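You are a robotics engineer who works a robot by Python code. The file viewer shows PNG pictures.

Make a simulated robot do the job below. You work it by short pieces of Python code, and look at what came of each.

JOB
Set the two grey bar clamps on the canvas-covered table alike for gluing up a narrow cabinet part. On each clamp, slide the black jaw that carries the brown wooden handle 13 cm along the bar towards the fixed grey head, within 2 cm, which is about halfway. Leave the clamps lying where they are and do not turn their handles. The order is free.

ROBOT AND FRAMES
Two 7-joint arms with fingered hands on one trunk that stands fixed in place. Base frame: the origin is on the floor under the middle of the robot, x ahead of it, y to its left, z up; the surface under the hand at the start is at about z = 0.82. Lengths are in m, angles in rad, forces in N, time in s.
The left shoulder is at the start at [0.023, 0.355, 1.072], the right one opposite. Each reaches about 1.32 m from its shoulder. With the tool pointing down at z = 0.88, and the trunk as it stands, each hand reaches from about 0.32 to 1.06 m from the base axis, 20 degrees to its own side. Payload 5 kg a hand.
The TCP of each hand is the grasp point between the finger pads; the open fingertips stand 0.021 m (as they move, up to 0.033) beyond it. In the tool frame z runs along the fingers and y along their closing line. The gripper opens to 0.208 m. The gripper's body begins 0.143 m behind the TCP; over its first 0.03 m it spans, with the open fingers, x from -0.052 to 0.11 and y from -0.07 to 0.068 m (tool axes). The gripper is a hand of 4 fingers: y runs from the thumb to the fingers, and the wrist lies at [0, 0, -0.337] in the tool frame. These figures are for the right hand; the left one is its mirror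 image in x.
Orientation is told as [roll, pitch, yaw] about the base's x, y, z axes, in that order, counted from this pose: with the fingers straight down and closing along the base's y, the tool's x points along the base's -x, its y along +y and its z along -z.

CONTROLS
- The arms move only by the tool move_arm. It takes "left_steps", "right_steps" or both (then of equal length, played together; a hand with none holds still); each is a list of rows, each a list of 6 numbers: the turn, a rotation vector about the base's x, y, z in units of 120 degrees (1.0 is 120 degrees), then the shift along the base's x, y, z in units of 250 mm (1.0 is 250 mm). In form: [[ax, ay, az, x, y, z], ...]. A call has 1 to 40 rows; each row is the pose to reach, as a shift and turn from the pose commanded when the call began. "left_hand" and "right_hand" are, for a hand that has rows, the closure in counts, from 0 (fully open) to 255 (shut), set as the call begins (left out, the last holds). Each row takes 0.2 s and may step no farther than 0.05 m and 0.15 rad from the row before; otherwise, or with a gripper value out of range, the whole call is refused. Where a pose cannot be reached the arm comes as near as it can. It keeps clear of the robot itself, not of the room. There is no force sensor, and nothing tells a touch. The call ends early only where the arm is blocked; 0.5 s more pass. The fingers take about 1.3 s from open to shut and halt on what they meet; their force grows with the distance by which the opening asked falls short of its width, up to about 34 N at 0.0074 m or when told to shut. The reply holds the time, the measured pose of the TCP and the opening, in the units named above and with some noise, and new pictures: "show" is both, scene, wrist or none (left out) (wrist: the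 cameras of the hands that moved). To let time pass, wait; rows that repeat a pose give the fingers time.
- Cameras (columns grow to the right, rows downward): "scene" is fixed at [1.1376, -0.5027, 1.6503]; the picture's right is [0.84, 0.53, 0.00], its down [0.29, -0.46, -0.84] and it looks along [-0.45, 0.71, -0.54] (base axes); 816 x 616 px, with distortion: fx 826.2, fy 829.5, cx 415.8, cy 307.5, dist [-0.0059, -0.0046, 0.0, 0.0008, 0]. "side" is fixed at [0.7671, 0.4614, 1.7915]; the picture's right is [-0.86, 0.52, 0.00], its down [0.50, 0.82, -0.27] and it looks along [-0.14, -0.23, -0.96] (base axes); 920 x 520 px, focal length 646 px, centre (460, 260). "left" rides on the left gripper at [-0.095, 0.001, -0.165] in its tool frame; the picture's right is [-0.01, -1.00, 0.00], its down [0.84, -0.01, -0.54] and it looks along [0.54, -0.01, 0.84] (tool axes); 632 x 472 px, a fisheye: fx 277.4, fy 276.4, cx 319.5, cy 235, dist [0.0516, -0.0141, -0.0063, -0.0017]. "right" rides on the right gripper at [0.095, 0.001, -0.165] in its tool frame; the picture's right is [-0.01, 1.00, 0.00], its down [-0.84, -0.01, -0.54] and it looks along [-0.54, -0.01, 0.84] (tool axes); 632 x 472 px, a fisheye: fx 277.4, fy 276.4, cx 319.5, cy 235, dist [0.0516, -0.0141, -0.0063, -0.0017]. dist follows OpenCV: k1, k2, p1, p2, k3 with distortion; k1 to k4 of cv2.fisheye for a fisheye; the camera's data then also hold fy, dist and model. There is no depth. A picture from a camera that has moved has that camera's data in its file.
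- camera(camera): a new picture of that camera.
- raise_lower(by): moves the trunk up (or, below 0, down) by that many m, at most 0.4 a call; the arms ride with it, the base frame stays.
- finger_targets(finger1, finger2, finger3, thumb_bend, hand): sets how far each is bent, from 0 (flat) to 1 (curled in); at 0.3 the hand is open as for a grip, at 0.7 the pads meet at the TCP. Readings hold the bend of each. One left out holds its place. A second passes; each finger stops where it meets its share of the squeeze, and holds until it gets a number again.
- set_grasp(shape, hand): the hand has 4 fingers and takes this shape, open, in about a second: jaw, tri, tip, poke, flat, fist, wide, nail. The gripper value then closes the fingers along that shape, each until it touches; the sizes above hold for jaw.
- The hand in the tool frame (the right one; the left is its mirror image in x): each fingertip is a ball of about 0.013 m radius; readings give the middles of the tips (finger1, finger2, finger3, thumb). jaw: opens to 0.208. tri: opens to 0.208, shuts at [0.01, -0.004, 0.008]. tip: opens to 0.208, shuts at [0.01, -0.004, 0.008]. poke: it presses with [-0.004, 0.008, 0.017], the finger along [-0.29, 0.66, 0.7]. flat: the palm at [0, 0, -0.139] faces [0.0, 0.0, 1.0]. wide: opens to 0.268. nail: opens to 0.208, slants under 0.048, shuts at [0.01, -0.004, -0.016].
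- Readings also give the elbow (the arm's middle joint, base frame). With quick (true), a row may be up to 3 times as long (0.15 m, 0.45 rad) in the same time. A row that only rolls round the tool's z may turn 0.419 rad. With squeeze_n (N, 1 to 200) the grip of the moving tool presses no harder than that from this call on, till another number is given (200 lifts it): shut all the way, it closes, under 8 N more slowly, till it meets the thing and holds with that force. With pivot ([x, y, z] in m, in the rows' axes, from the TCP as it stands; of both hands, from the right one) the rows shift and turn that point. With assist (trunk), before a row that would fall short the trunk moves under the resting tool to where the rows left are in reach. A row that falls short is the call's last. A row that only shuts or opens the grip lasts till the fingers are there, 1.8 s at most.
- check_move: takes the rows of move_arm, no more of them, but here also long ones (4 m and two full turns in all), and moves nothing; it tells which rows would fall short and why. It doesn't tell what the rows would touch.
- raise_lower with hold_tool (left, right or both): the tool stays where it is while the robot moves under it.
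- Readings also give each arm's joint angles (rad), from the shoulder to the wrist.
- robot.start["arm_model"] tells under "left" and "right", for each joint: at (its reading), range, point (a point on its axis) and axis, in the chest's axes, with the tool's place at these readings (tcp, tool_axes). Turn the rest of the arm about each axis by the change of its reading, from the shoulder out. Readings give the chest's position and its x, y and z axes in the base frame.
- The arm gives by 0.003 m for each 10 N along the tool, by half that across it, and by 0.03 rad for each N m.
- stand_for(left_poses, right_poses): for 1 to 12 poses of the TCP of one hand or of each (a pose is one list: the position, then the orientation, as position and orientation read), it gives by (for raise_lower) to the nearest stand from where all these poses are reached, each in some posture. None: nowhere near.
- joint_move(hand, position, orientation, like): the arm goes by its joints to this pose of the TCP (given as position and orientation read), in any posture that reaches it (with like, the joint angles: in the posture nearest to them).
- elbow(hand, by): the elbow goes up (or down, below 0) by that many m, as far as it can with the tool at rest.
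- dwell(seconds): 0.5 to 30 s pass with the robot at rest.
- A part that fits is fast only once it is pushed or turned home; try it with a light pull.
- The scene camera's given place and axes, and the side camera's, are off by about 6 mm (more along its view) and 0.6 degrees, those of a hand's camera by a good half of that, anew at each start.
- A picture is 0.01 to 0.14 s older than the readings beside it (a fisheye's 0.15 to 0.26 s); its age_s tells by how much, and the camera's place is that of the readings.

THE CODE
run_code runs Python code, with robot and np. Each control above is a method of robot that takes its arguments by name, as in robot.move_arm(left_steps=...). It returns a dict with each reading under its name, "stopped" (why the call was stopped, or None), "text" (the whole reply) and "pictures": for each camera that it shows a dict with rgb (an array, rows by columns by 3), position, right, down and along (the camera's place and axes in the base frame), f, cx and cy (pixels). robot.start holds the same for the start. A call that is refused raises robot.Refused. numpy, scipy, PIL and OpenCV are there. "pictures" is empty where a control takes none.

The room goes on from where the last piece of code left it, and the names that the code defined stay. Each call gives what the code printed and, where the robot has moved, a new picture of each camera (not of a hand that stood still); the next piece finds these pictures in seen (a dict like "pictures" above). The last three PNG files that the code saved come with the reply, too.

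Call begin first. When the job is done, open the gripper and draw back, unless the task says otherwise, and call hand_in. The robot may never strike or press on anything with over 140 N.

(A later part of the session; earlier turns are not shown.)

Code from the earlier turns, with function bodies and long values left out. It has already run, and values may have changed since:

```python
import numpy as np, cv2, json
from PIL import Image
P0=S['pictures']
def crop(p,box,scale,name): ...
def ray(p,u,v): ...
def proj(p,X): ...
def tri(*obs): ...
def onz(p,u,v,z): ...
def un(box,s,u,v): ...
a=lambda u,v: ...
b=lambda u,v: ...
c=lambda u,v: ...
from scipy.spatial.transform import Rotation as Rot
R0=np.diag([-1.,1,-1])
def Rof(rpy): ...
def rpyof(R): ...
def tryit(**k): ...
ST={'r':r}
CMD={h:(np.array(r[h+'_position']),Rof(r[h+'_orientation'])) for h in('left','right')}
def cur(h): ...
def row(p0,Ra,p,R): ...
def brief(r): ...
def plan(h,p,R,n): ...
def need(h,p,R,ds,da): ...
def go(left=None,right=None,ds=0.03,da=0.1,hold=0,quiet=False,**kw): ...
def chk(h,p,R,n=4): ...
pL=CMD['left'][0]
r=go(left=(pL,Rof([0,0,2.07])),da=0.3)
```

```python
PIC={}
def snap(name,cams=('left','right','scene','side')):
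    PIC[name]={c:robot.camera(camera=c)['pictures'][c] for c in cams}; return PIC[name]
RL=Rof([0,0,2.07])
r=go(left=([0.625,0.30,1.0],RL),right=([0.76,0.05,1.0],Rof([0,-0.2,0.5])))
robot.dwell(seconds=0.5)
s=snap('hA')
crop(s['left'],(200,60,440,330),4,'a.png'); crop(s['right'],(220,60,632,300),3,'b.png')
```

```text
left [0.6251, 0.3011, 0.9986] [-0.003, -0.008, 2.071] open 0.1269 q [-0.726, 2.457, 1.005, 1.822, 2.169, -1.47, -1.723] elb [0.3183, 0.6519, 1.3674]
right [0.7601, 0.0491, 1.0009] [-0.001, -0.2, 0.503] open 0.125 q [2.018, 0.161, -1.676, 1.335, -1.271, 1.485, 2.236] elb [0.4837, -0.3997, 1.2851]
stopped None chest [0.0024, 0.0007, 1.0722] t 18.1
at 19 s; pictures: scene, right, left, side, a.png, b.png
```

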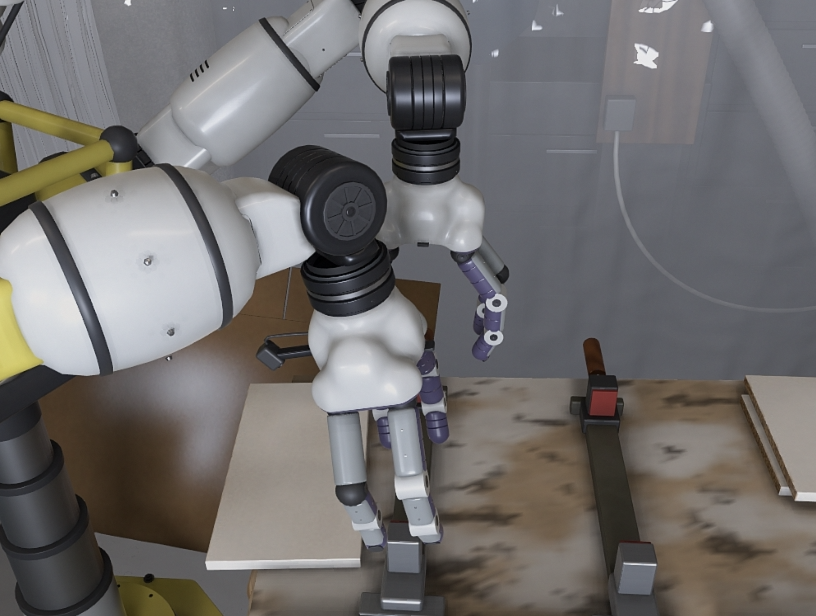

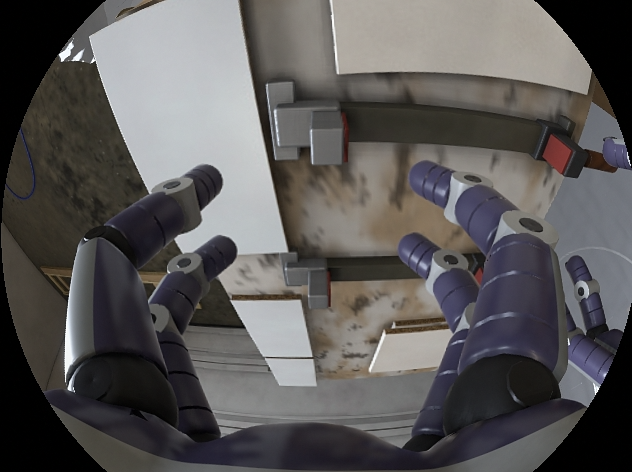

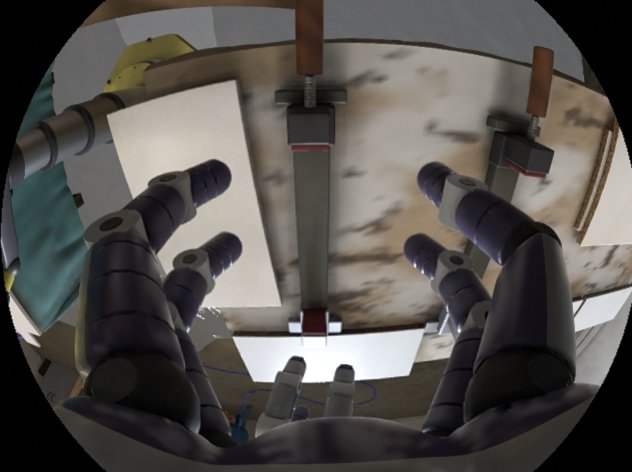

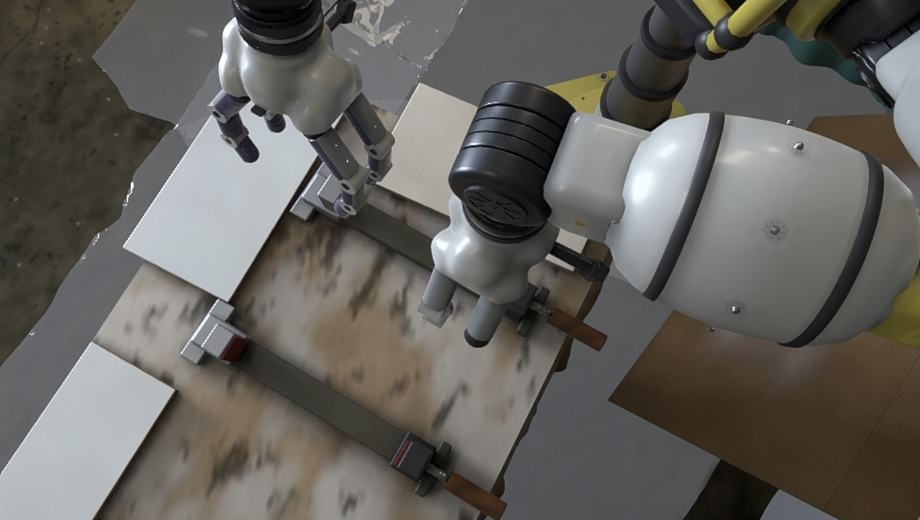

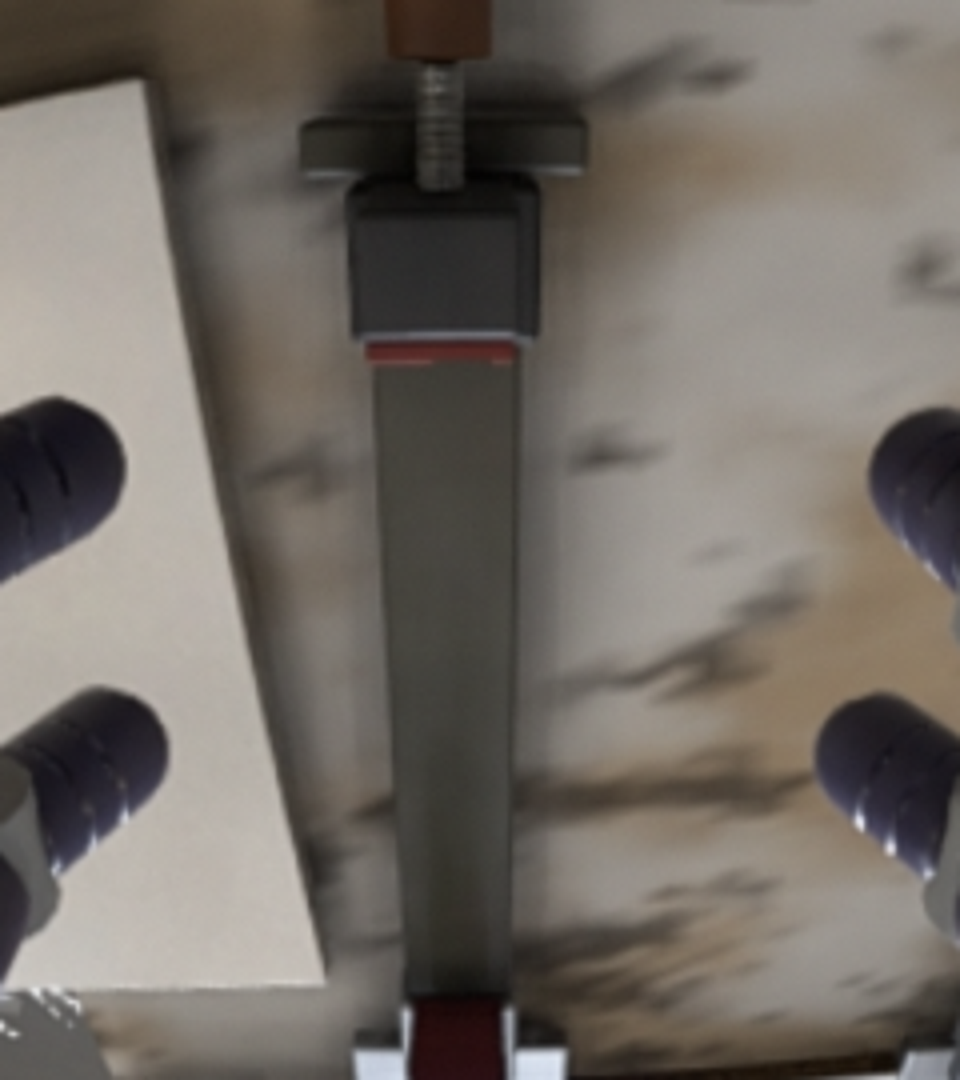

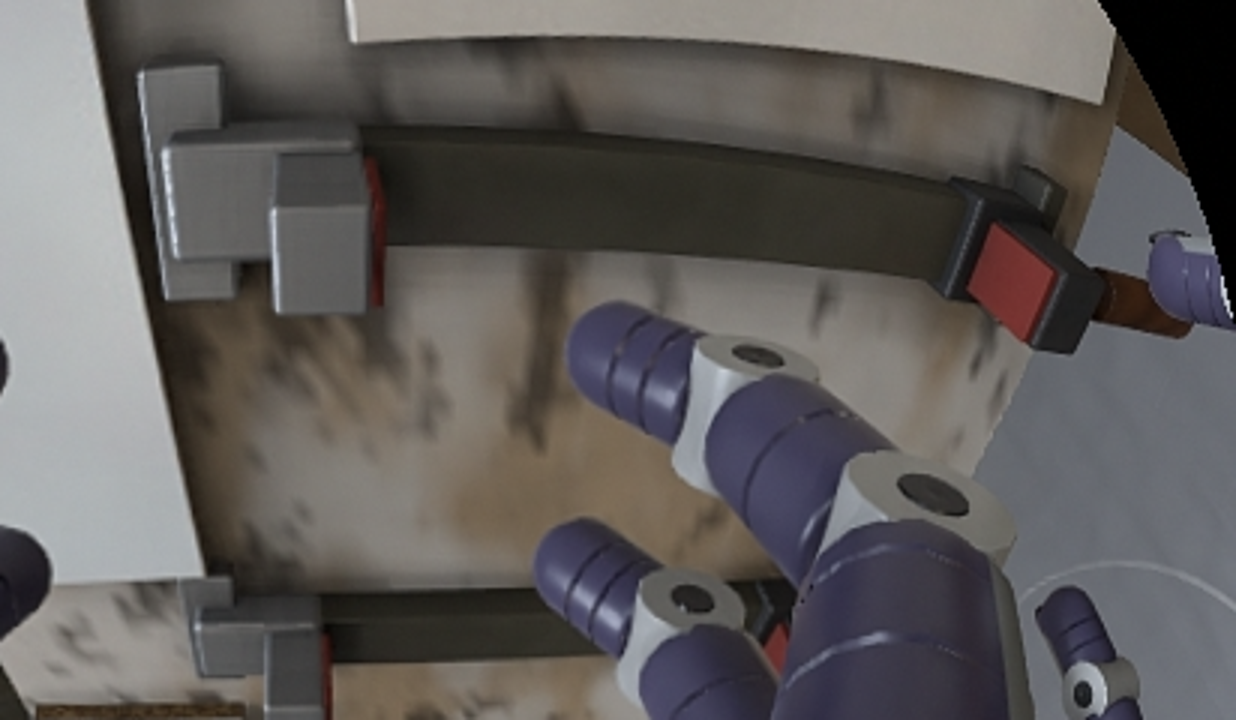

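```python
from scipy.optimize import least_squares
OBS=[]
def add(cam,p,box,s,**pts):
    for n,(x,y) in pts.items(): OBS.append((n,cam,p,np.array(un(box,s,x,y))))
# names: clamp, k(black)/g(grey), f(facing the other)/b(back), n(near)/r(far)
add('side',P0['side'],(270,140),3.5,Akbr=(888,598),Akfr=(826,563),Akfn=(875,483),Akbn=(935,515),Agfn=(272,155),Agfr=(225,222),Agbr=(166,190),Agbn=(213,122))
add('side',P0['side'],(160,280),3.5,Bkbn=(955,603),Bkbr=(903,695),Bkfr=(835,655),Bkfn=(888,565),Bgfn=(262,190),Bgfr=(205,272),Bgbr=(145,235),Bgbn=(198,153))
add('scene',P0['scene'],(340,310),3.5,Akbr=(328,188),Akfr=(328,232),Agfn=(178,745),Agfr=(282,747),Agbr=(280,812),Agbn=(167,810),Bkbn=(875,230),Bkbr=(963,230),Bkfr=(972,276),Bkfn=(880,276),Bgfn=(978,815),Bgfr=(1090,817),Bgbr=(1108,888),Bgbn=(992,886))
add('right',P0['right'],(280,110),3.6,Agbn=(203,255),Agfn=(293,250),Agfr=(300,350),Agbr=(210,355),Akfn=(978,220),Akbn=(1025,222),Akbr=(1015,303),Akfr=(965,300),Bgbn=(213,780),Bgfn=(270,778),Bgfr=(275,820),Bgbr=(215,825))
add('left',P0['left'],(400,20),4,Bkbr=(553,165),Bkfr=(606,180),Bkfn=(600,280),Bkbn=(549,275))
add('left',PIC['hA']['left'],(200,60),4,Akbn=(355,212),Akbr=(518,212),Akfn=(360,340),Akfr=(518,338))
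add('right',PIC['hA']['right'],(220,60),3,Agbn=(272,207),Agfn=(367,205),Agfr=(366,313),Agbr=(275,313),Akfn=(1063,268),Akbn=(1103,283),Akbr=(1073,353),Akfr=(1033,347))
CAMS=['scene','side','left','right']
def corr(p,d):
    M=np.array([p['right'],p['down'],p['along']]).T; q=dict(p)
    q['position']=p['position']+M@d[:3]; M2=M@Rot.from_rotvec(d[3:]).as_matrix()
    q['right'],q['down'],q['along']=M2.T; return q
def bundle():
    names=sorted({o[0] for o in OBS})
    X0=[tri(*[(o[2],*o[3]) for o in OBS if o[0]==n])[0] for n in names]
    sig={c:np.array([.006,.006,.009,.0105,.0105,.0105])*(1 if c in('scene','side') else .55) for c in CAMS}
    def f(x):
        D={c:x[6*i:6*i+6] for i,c in enumerate(CAMS)}; X=x[24:].reshape(-1,3)
        res=[(proj(corr(p,D[c]),X[names.index(n)])-uv)/0.8 for n,c,p,uv in OBS]
        return np.concatenate(res+[D[c]/sig[c] for c in CAMS])
    s=least_squares(f,np.r_[np.zeros(24),np.ravel(X0)])
    D={c:s.x[6*i:6*i+6] for i,c in enumerate(CAMS)}; X=dict(zip(names,s.x[24:].reshape(-1,3)))
    print('rms px',0.8*np.sqrt(np.mean(s.fun[:-24]**2)))
    for c in CAMS: print(c,D[c])
    C={}
    for k in('Ak','Ag','Bk','Bg'):
        C[k]=np.mean([X[k+e] for e in('fn','fr','bn','br')],0)
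        print(k,C[k],'w',np.linalg.norm(X[k+'fn']+X[k+'bn']-X[k+'fr']-X[k+'br'])/2,'l',np.linalg.norm(X[k+'fn']+X[k+'fr']-X[k+'bn']-X[k+'br'])/2)
    for k in 'AB':
        d=C[k+'k']-C[k+'g']; print(k,'dist',np.linalg.norm(d),'ang',np.arctan2(-d[0],d[1]))
    return D,X,C
D,X,C=bundle()
```

```text
rms px 0.42607723279189486
scene [-0.0005  0.0008 -0.003   0.0009 -0.0156 -0.0015]
side [-0.0039  0.0008 -0.0076 -0.0013 -0.0027 -0.0022]
left [-0.001   0.0006  0.0034 -0.0008 -0.0023  0.0036]
right [ 0.0009  0.      0.0013 -0.005   0.     -0.0001]
Ak [0.5948 0.3329 0.901 ] w 0.03752565485411939 l 0.029853119924920367
Ag [0.7512 0.0535 0.9026] w 0.036847412524264864 l 0.029691996099683506
Bk [0.8368 0.4511 0.9017] w 0.03811193014307213 l 0.0291942136128114
Bg [0.9936 0.1718 0.9032] w 0.03709135842817161 l 0.029667275447083707
A dist 0.32024545210373595 ang 0.5104063747756943
B dist 0.3203475413903806 ang 0.5114229021831439
at 19 s; pictures: none, as the robot has not moved
```

```python
ang=0.511
u=np.array([-np.sin(ang),np.cos(ang),0]); w=np.array([np.cos(ang),np.sin(ang),0]); ez=np.array([0,0,1.])
def rw(t): return Rot.from_rotvec(w*t).as_matrix()
RL=rw(-0.25)@Rof([0,0,ang+np.pi/2])
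RRA=Rof([0,-0.3,ang])
tipL=np.array([-0.029,0,0.008]); tipR=np.array([0.029,0,0.008])
def at(c,z): return np.array([c[0],c[1],z])
pLA=at(C['Ak'],0.884)-RL@tipL
pRA=at(C['Ag']+0.002*u,0.886)-RRA@tipR
print(pLA,pRA)
# heights of the neighbouring parts
q=corr(PIC['hA']['right'],D['right']); sd=corr(P0['side'],D['side']); sc=corr(P0['scene'],D['scene'])
print('head body top',tri((q,*un((220,60),3,172,258)),(sd,*un((270,140),3.5,113,203)),(sc,*un((340,310),3.5,287,1018))))
print('sleeve top',tri((q,*un((220,60),3,948,297)),(sd,*un((270,140),3.5,783,580)),(sc,*un((340,310),3.5,340,343))))
chk('left',pLA,RL); chk('left',pLA-0.135*u,RL); chk('right',pRA,RRA)
pLB=at(C['Bk'],0.884)-RL@tipL
chk('left',pLB,RL,8); chk('left',pLB-0.135*u,RL,8)
```

```text
[0.6076 0.3101 0.8989] [0.7724 0.0676 0.9022]
head body top (array([0.7982, 0.0172, 0.8498]), [0.0015, 0.0011, 0.0006])
sleeve top (array([0.6308, 0.3198, 0.8532]), [0.0006, 0.0002, 0.0004])
left [0.608 0.31  0.899] [-0.    0.25  2.08] -> every row is in reach
left fingertips at the last pose, as now bent (base frame): [[0.529, 0.295, 0.882], [0.556, 0.246, 0.897], [0.689, 0.321, 0.897], [0.662, 0.37, 0.882]]
left [0.674 0.192 0.899] [-0.    0.25  2.08] -> every row is in reach
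left fingertips at the last pose, as now bent (base frame): [[0.595, 0.178, 0.882], [0.622, 0.129, 0.897], [0.755, 0.203, 0.897], [0.728, 0.252, 0.882]]
right [0.772 0.068 0.902] [ 0.   -0.3   0.51] -> every row is in reach
right fingertips at the last pose, as now bent (base frame): [[0.714, 0.121, 0.887], [0.763, 0.147, 0.903], [0.836, 0.016, 0.904], [0.788, -0.012, 0.887]]
left [0.85  0.428 0.899] [-0.    0.25  2.08] -> every row is in reach
left fingertips at the last pose, as now bent (base frame): [[0.771, 0.414, 0.882], [0.798, 0.365, 0.897], [0.931, 0.439, 0.897], [0.904, 0.488, 0.882]]
left [0.916 0.311 0.899] [-0.    0.25  2.08] -> left hand would fall short: row 8 (row 8: joint 1, 2 at its end (1 is at the shoulder); short by 0.028 m and 0.017 rad; another posture of the arm reaches the last pose; with assist the robot looks for a place from which the rows are in reach)
left fingertips at the last pose, as now bent (base frame): [[0.837, 0.296, 0.882], [0.864, 0.247, 0.897], [0.997, 0.321, 0.897], [0.97, 0.37, 0.882]]
at 19 s; pictures: scene, side
```

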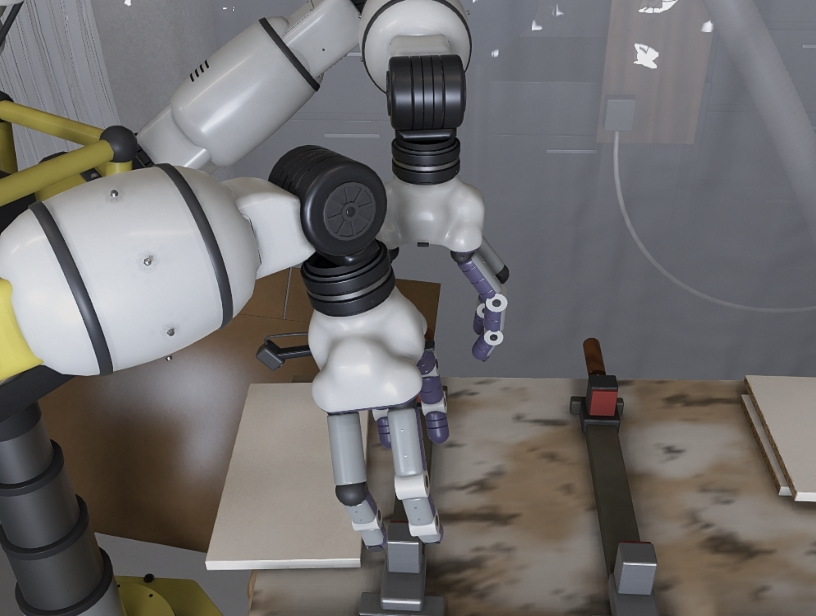

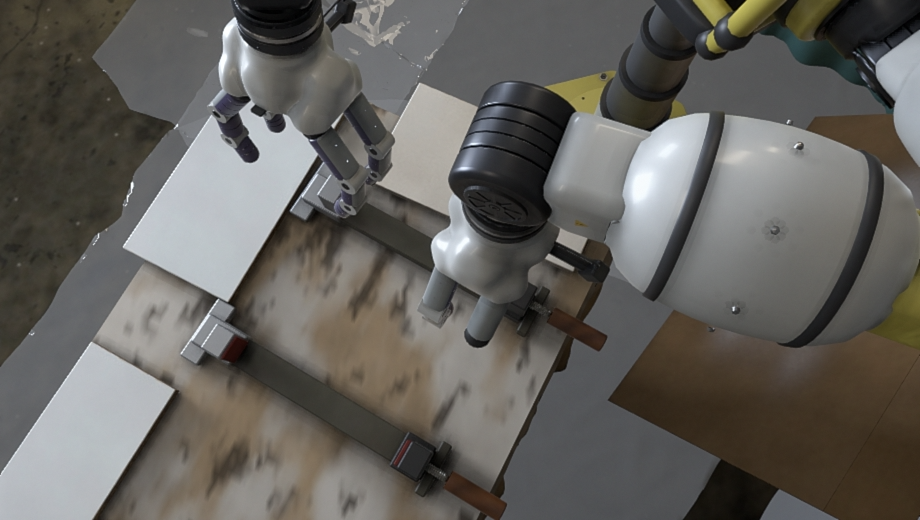

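```python
r=go(left=(pLA+0.045*ez,RL),right=(pRA+0.045*ez,RRA),left_hand=160,right_hand=165,ds=0.015,hold=2)
def tips(h):
    p,R=cur(h); return np.array([p+R@np.array(t) for t in ST['r'][h+'_fingertips']])
print(tips('left'),tips('right'),sep='\n')
s=snap('preA')
def mark(p,cam,pts,box,sc,name):
    im=np.array(Image.fromarray(p['rgb']).crop(box).resize((int((box[2]-box[0])*sc),int((box[3]-box[1])*sc)),Image.BICUBIC))
    q=corr(p,D[cam])
    for x in pts:
        uv=(proj(q,x)-np.array(box[:2])+.5)*sc-.5; cv2.circle(im,(int(round(uv[0])),int(round(uv[1]))),3,(0,255,0),-1)
    Image.fromarray(im).save(name)
mark(s['left'],'left',list(X.values())+list(tips('left')),(200,40,440,280),4,'a.png')
mark(s['right'],'right',list(X.values())+list(tips('right')),(200,40,440,280),4,'b.png')
```

```text
left [0.6077, 0.3103, 0.9432] [0.002, 0.249, 2.082] open 0.0782 q [-0.738, 2.218, 0.981, 2.035, 2.065, -1.22, -1.696] elb [0.2644, 0.7403, 1.3029]
right [0.7732, 0.066, 0.9492] [-0.001, -0.298, 0.509] open 0.0722 q [1.974, 0.185, -1.71, 1.442, -1.386, 1.34, 2.316] elb [0.494, -0.4129, 1.26]
stopped None chest [0.0024, 0.0004, 1.0723] t 20.2
[[0.5502 0.3081 0.9287]
 [0.5781 0.2593 0.9425]
 [0.6669 0.3097 0.9424]
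 [0.6398 0.3591 0.9285]]
[[0.727  0.0972 0.9323]
 [0.7753 0.123  0.9488]
 [0.8235 0.0378 0.9495]
 [0.7748 0.01   0.9325]]
at 20 s; pictures: scene, right, left, side, a.png, b.png
```

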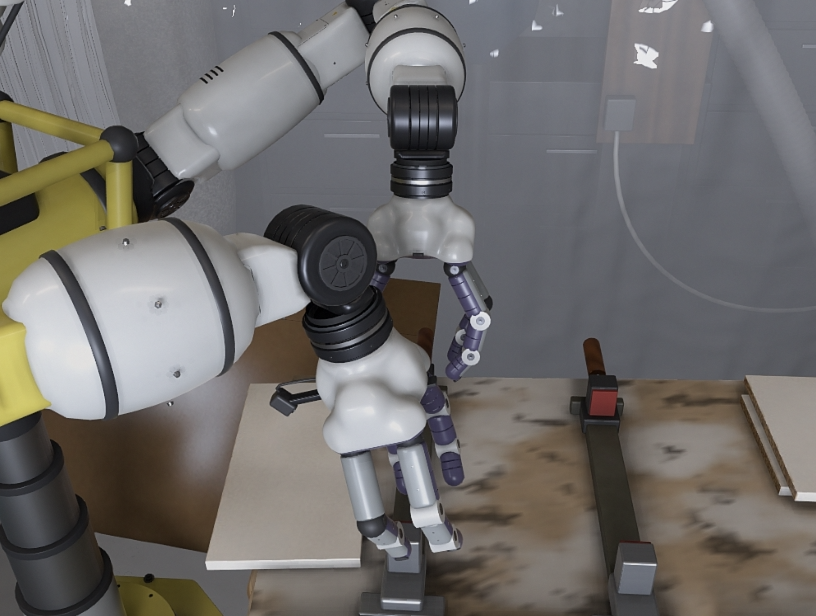

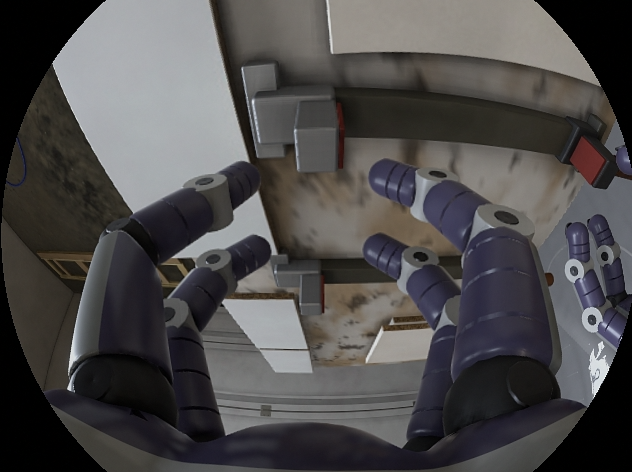

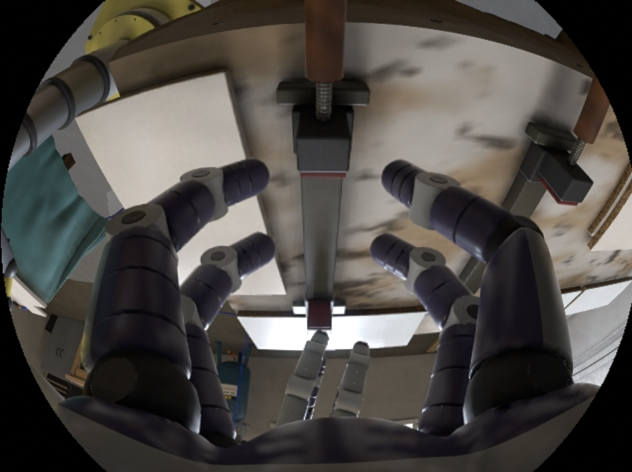

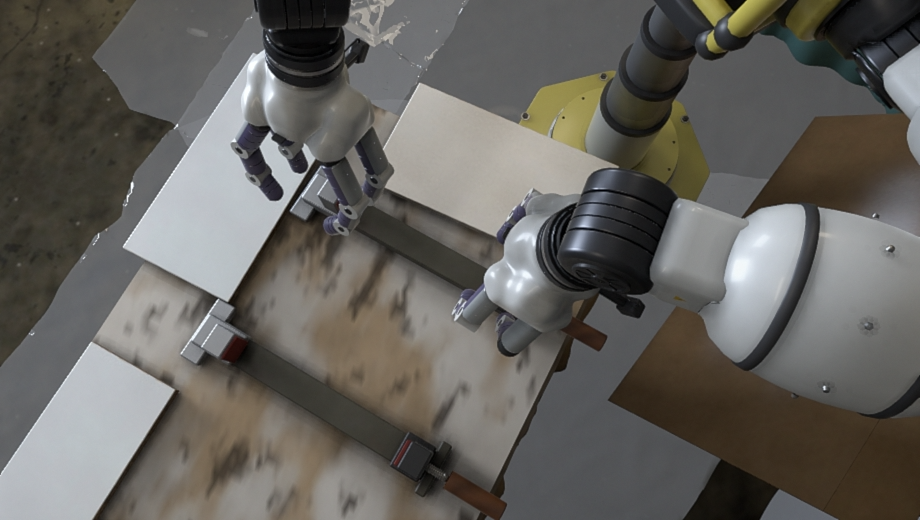

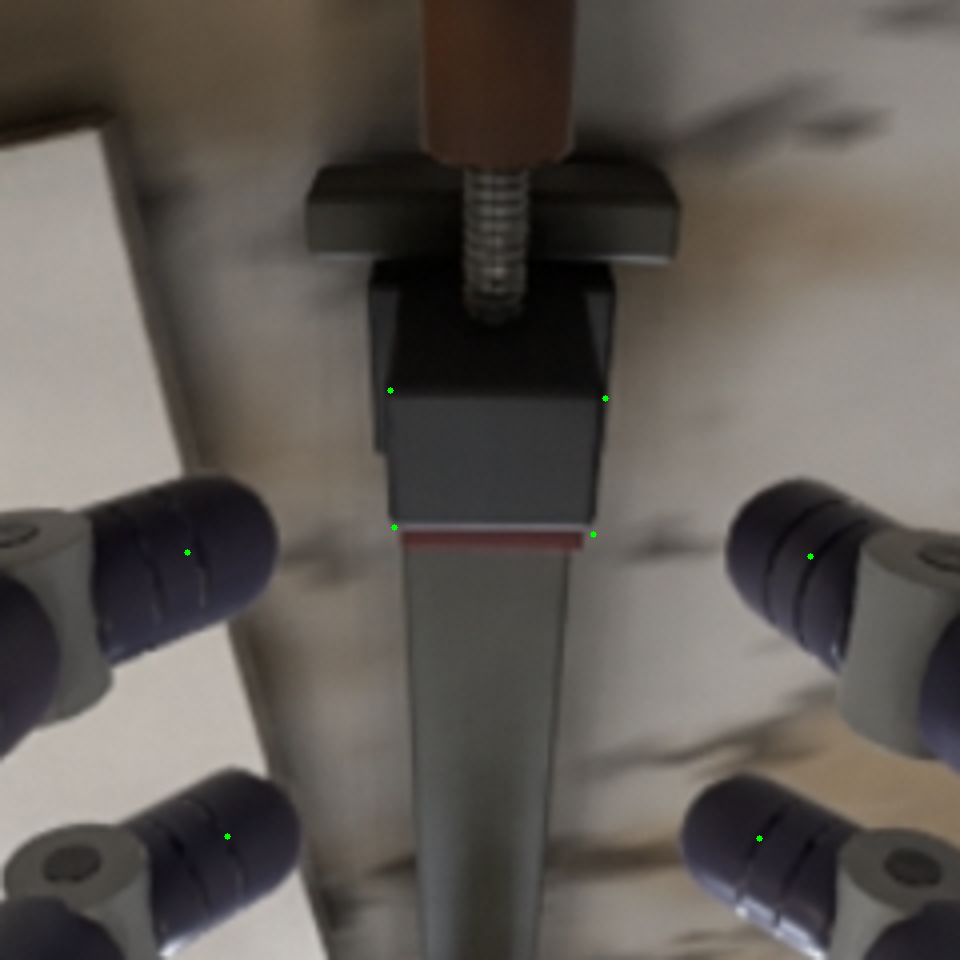

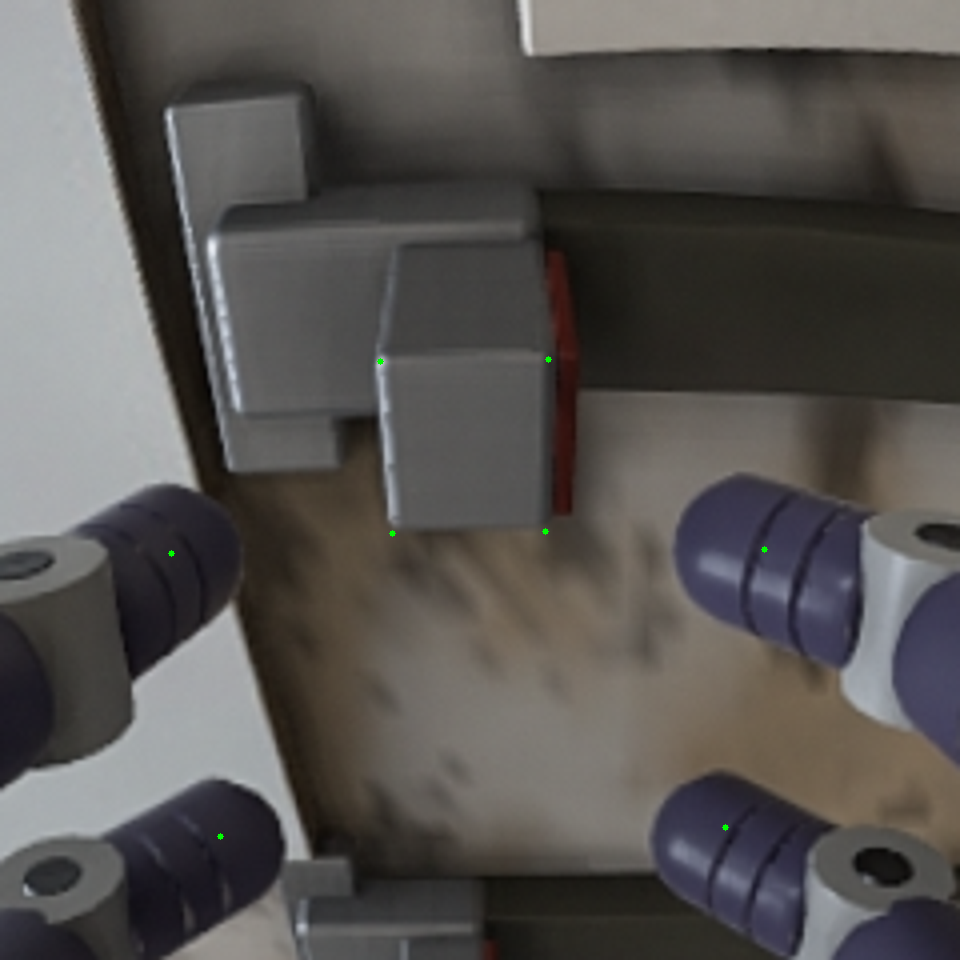

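```python
pRA=pRA-0.0012*w+0.001*u
pLA=pLA-0.0007*w+0.001*u
r=go(left=(pLA,RL),right=(pRA-0.001*ez,RRA),ds=0.008,hold=2)
print(tips('left'),tips('right'),sep='\n')
s=snap('lowA')
mark(s['left'],'left',list(X.values())+list(tips('left')),(200,40,440,280),4,'a.png')
mark(s['right'],'right',list(X.values())+list(tips('right')),(200,40,440,280),4,'b.png')
```

```text
left [0.6065, 0.3103, 0.8971] [0.002, 0.249, 2.082] open 0.0774 q [-0.785, 2.21, 0.955, 2.068, 2.002, -1.162, -1.676] elb [0.2712, 0.7464, 1.2878]
right [0.7715, 0.0657, 0.9016] [-0.001, -0.298, 0.509] open 0.0726 q [1.934, 0.188, -1.738, 1.477, -1.429, 1.295, 2.344] elb [0.5023, -0.4146, 1.2387]
stopped None chest [0.0035, 0.0006, 1.0713] t 22.0
[[0.549  0.3081 0.8826]
 [0.5769 0.2593 0.8964]
 [0.6657 0.3097 0.8963]
 [0.6386 0.3591 0.8824]]
[[0.7253 0.0969 0.8847]
 [0.7736 0.1227 0.9012]
 [0.8218 0.0375 0.9019]
 [0.7731 0.0097 0.8849]]
at 22 s; pictures: scene, right, left, side, a.png, b.png
```

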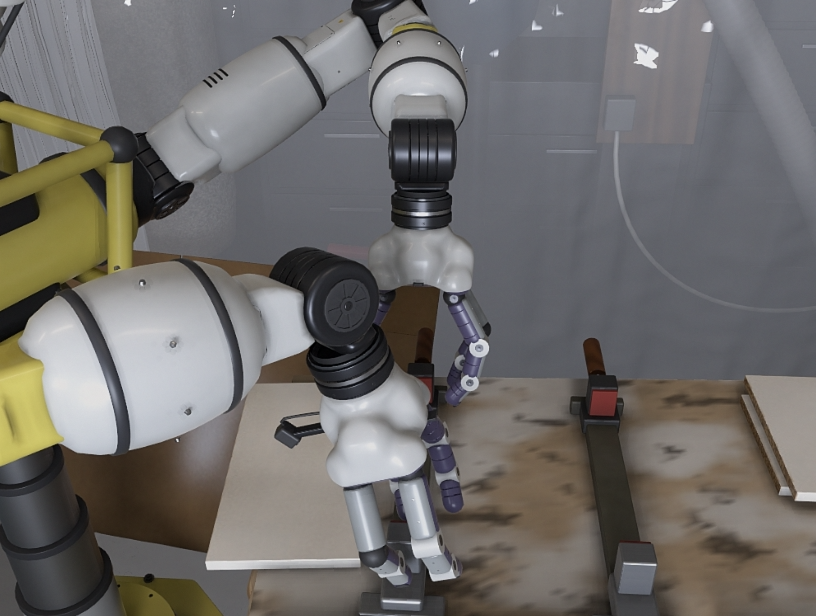

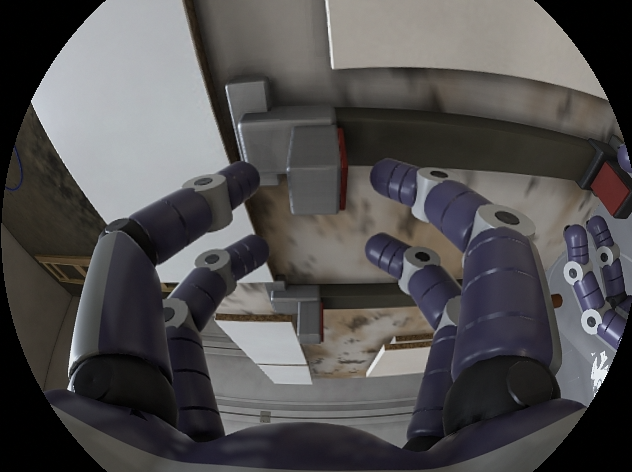

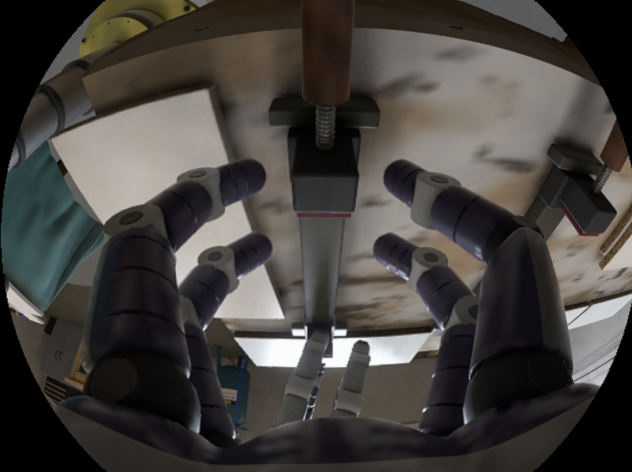

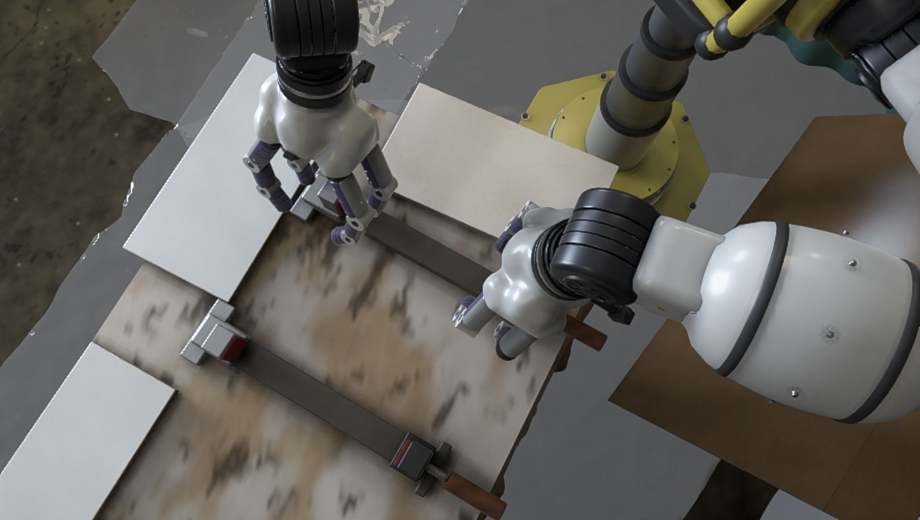

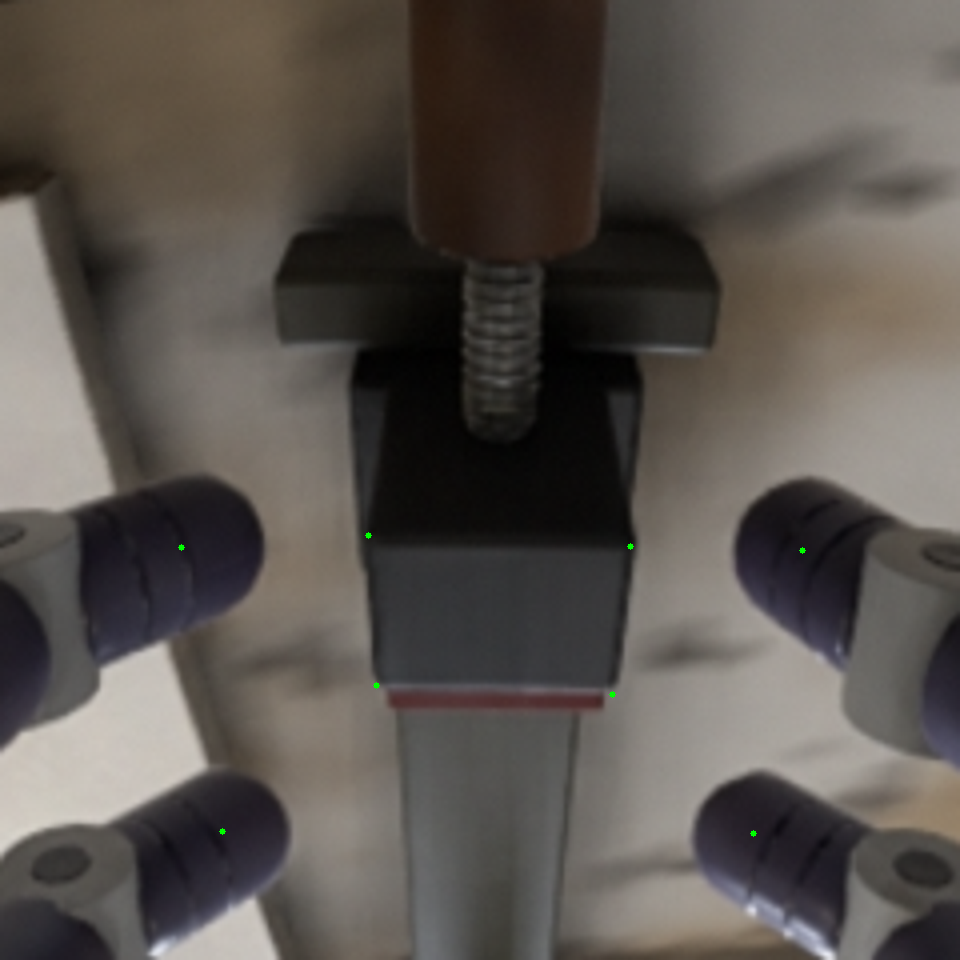

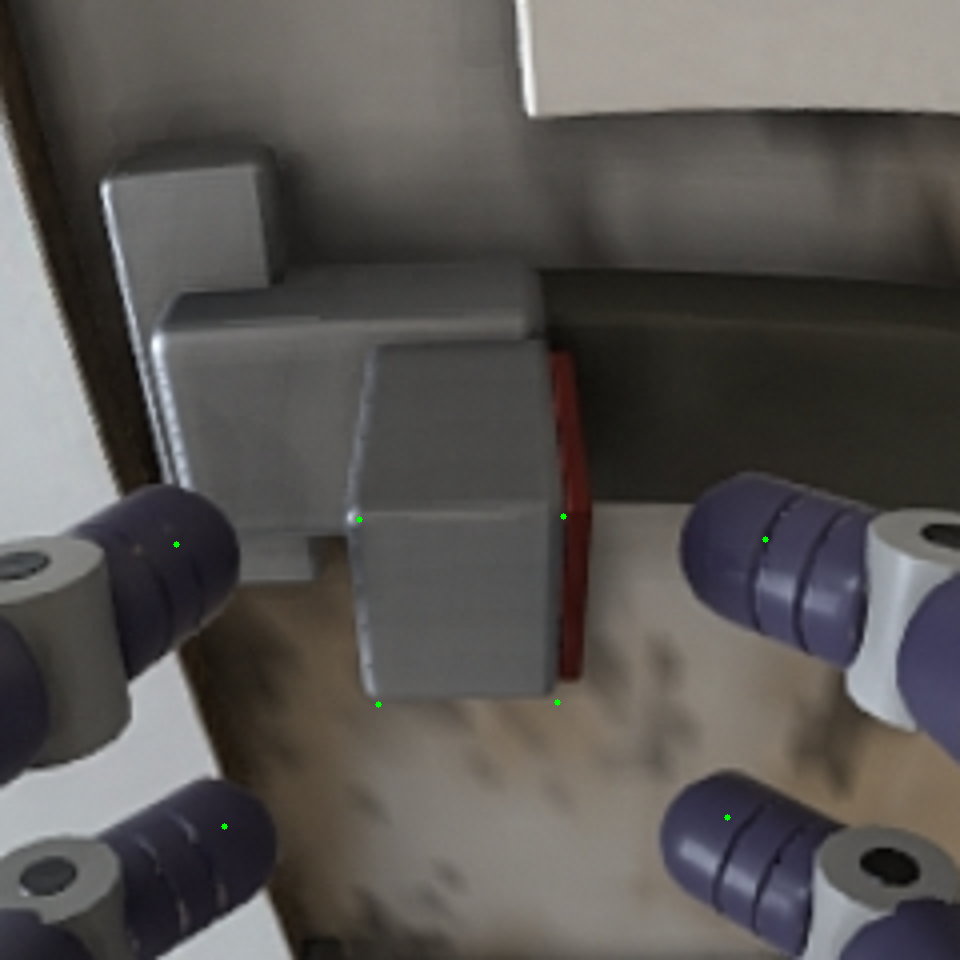

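```python
r=go(right=(CMD['right'][0]+0.0012*u,RRA),right_hand=195,hold=2,quiet=True)
r=go(right=CMD['right'],right_hand=255,hold=4,quiet=True)
r=go(left=CMD['left'],left_hand=192,hold=2,quiet=True)
r=go(left=CMD['left'],left_hand=255,hold=4)
for h in('left','right'): print(r[h+'_bend'],r[h+'_fingertips'])
s=snap('gripA')
mark(s['left'],'left',list(X.values())+list(tips('left')),(200,40,440,280),4,'a.png')
mark(s['right'],'right',list(X.values())+list(tips('right')),(200,40,440,280),4,'b.png')
```

```text
left [0.6068, 0.3103, 0.8972] [0.002, 0.249, 2.082] open 0.0289 q [-0.785, 2.208, 0.955, 2.07, 2.0, -1.162, -1.676] elb [0.2729, 0.748, 1.2853]
right [0.772, 0.0669, 0.9013] [-0.005, -0.302, 0.511] open 0.021 q [1.934, 0.19, -1.738, 1.48, -1.433, 1.292, 2.347] elb [0.5034, -0.4173, 1.2418]
stopped None chest [0.0037, 0.0005, 1.0713] t 29.2
[0.62, 0.68, 0.69, 0.62] [[-0.0287, 0.0334, 0.0092], [0.0282, 0.018, 0.0079], [0.0288, -0.0137, 0.0084], [-0.0292, -0.0319, 0.0074]]
[0.64, 0.71, 0.71, 0.64] [[0.0284, 0.0297, 0.0063], [-0.0293, 0.008, 0.007], [-0.029, -0.0108, 0.0071], [0.0285, -0.0255, 0.0069]]
at 29 s; pictures: scene, right, left, side, a.png, b.png
```

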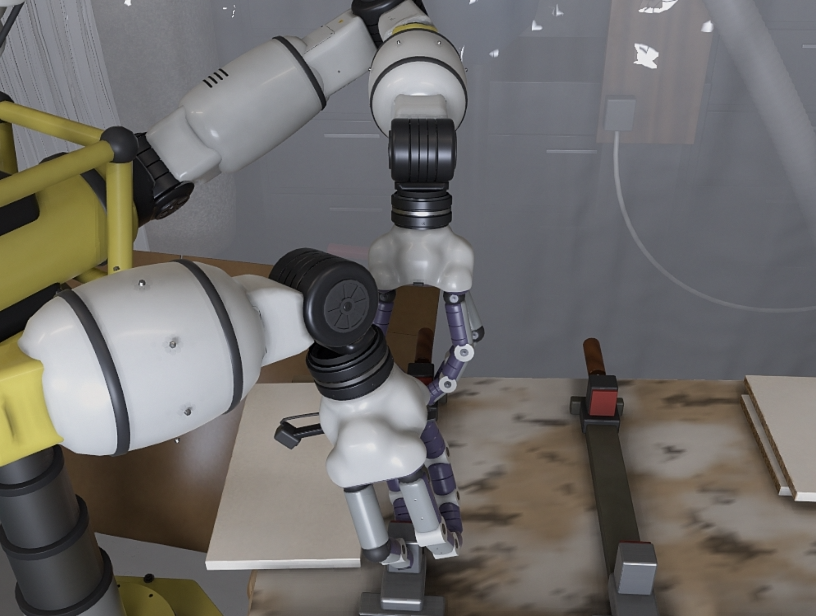

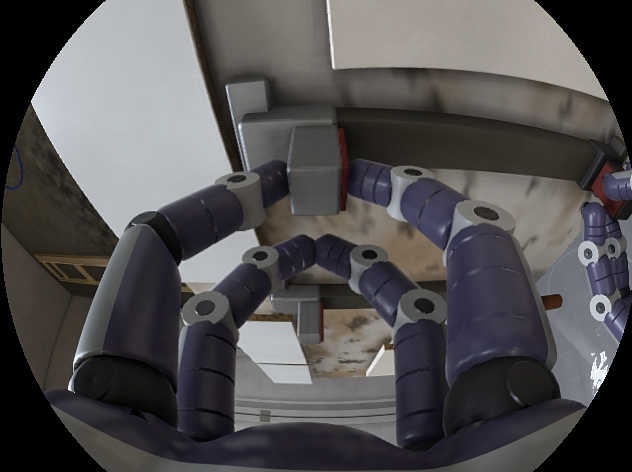

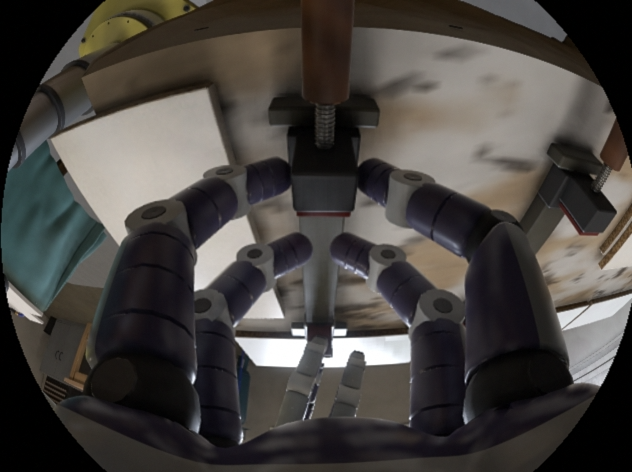

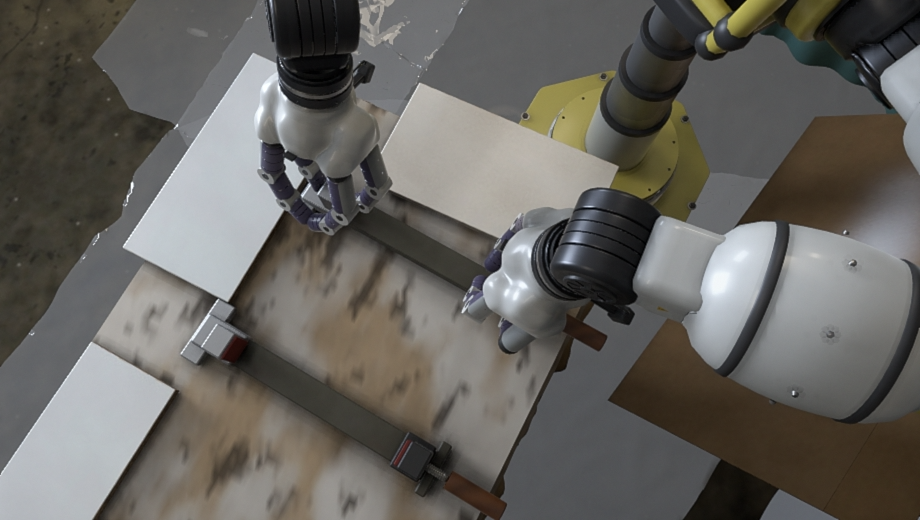

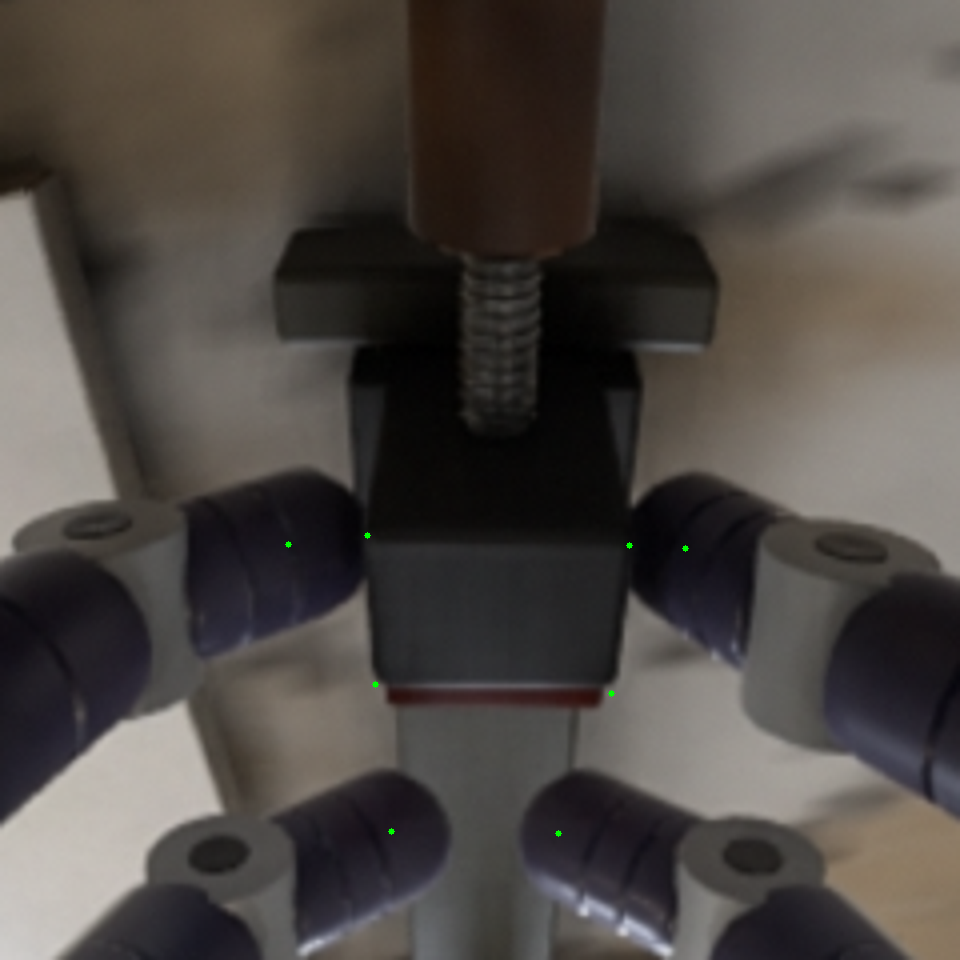

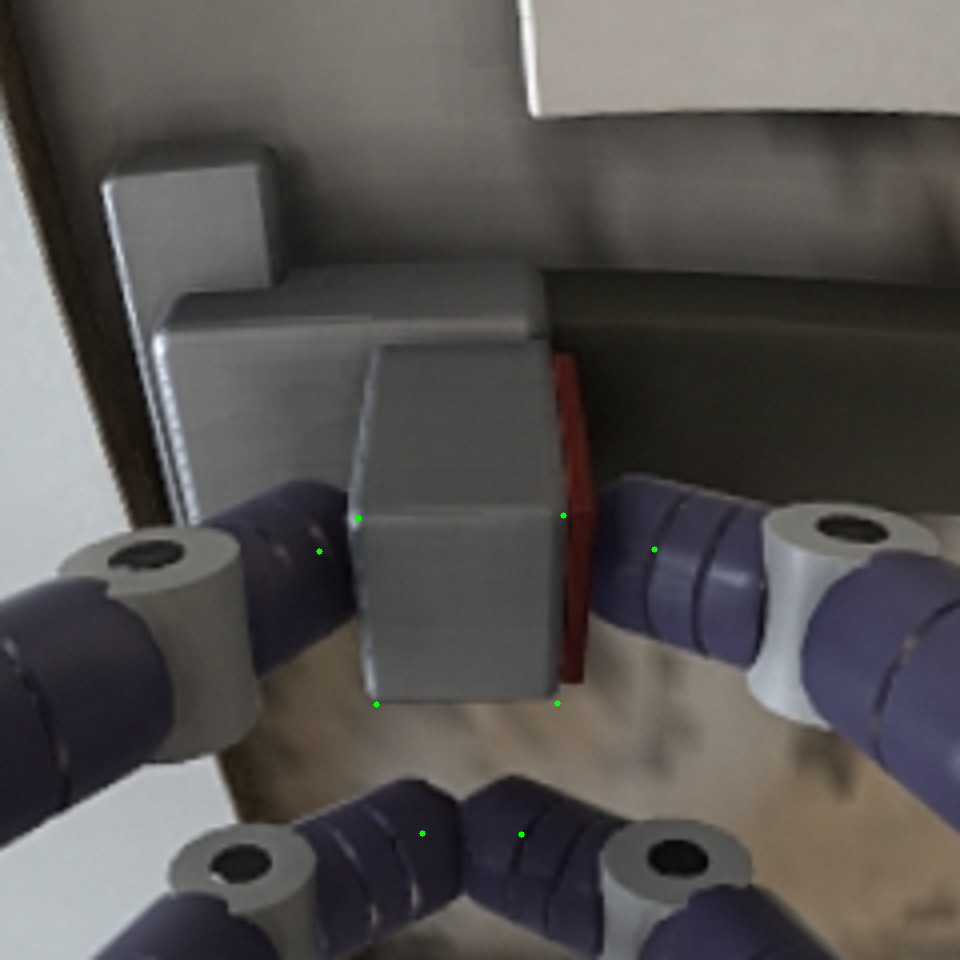

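```python
r=go(left=CMD['left'],left_hand=255,hold=4,quiet=True); print(r['left_bend'],r['left_fingertips'])
pL0=CMD['left'][0].copy()
r=go(left=(pL0-0.02*u,RL),ds=0.004,hold=2)
for h in('left','right'): print(r[h+'_bend'],r[h+'_fingertips'])
s=snap('slA1')
def model(dA=0,dB=0): return [x-(dA if n[:2]=='Ak' else dB if n[:2]=='Bk' else 0)*u for n,x in X.items()]
mark(s['left'],'left',model(0.02)+list(tips('left')),(200,40,440,280),4,'a.png')
mark(s['right'],'right',model(0.02)+list(tips('right')),(200,40,632,280),3,'b.png')
```

```text
[0.64, 0.71, 0.71, 0.63] [[-0.0295, 0.0292, 0.0088], [0.0284, 0.0101, 0.0081], [0.0287, -0.0074, 0.0082], [-0.029, -0.0289, 0.0081]]
left [0.6171, 0.2954, 0.8977] [0.001, 0.247, 2.08] open 0.0218 q [-0.798, 2.25, 0.962, 2.049, 2.007, -1.147, -1.662] elb [0.2876, 0.7312, 1.2919]
right [0.772, 0.0669, 0.9014] [-0.006, -0.302, 0.512] open 0.021 q [1.934, 0.19, -1.738, 1.48, -1.433, 1.292, 2.347] elb [0.5034, -0.4173, 1.2418]
stopped None chest [0.0037, 0.0008, 1.0713] t 32.3
[0.64, 0.71, 0.71, 0.63] [[-0.0295, 0.0292, 0.0088], [0.0284, 0.0101, 0.0081], [0.0287, -0.0074, 0.0082], [-0.0297, -0.0285, 0.0063]]
[0.64, 0.71, 0.71, 0.64] [[0.0284, 0.0297, 0.0063], [-0.0293, 0.008, 0.007], [-0.029, -0.0108, 0.0071], [0.0285, -0.0255, 0.0069]]
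at 32 s; pictures: scene, left, side, a.png, b.png
```

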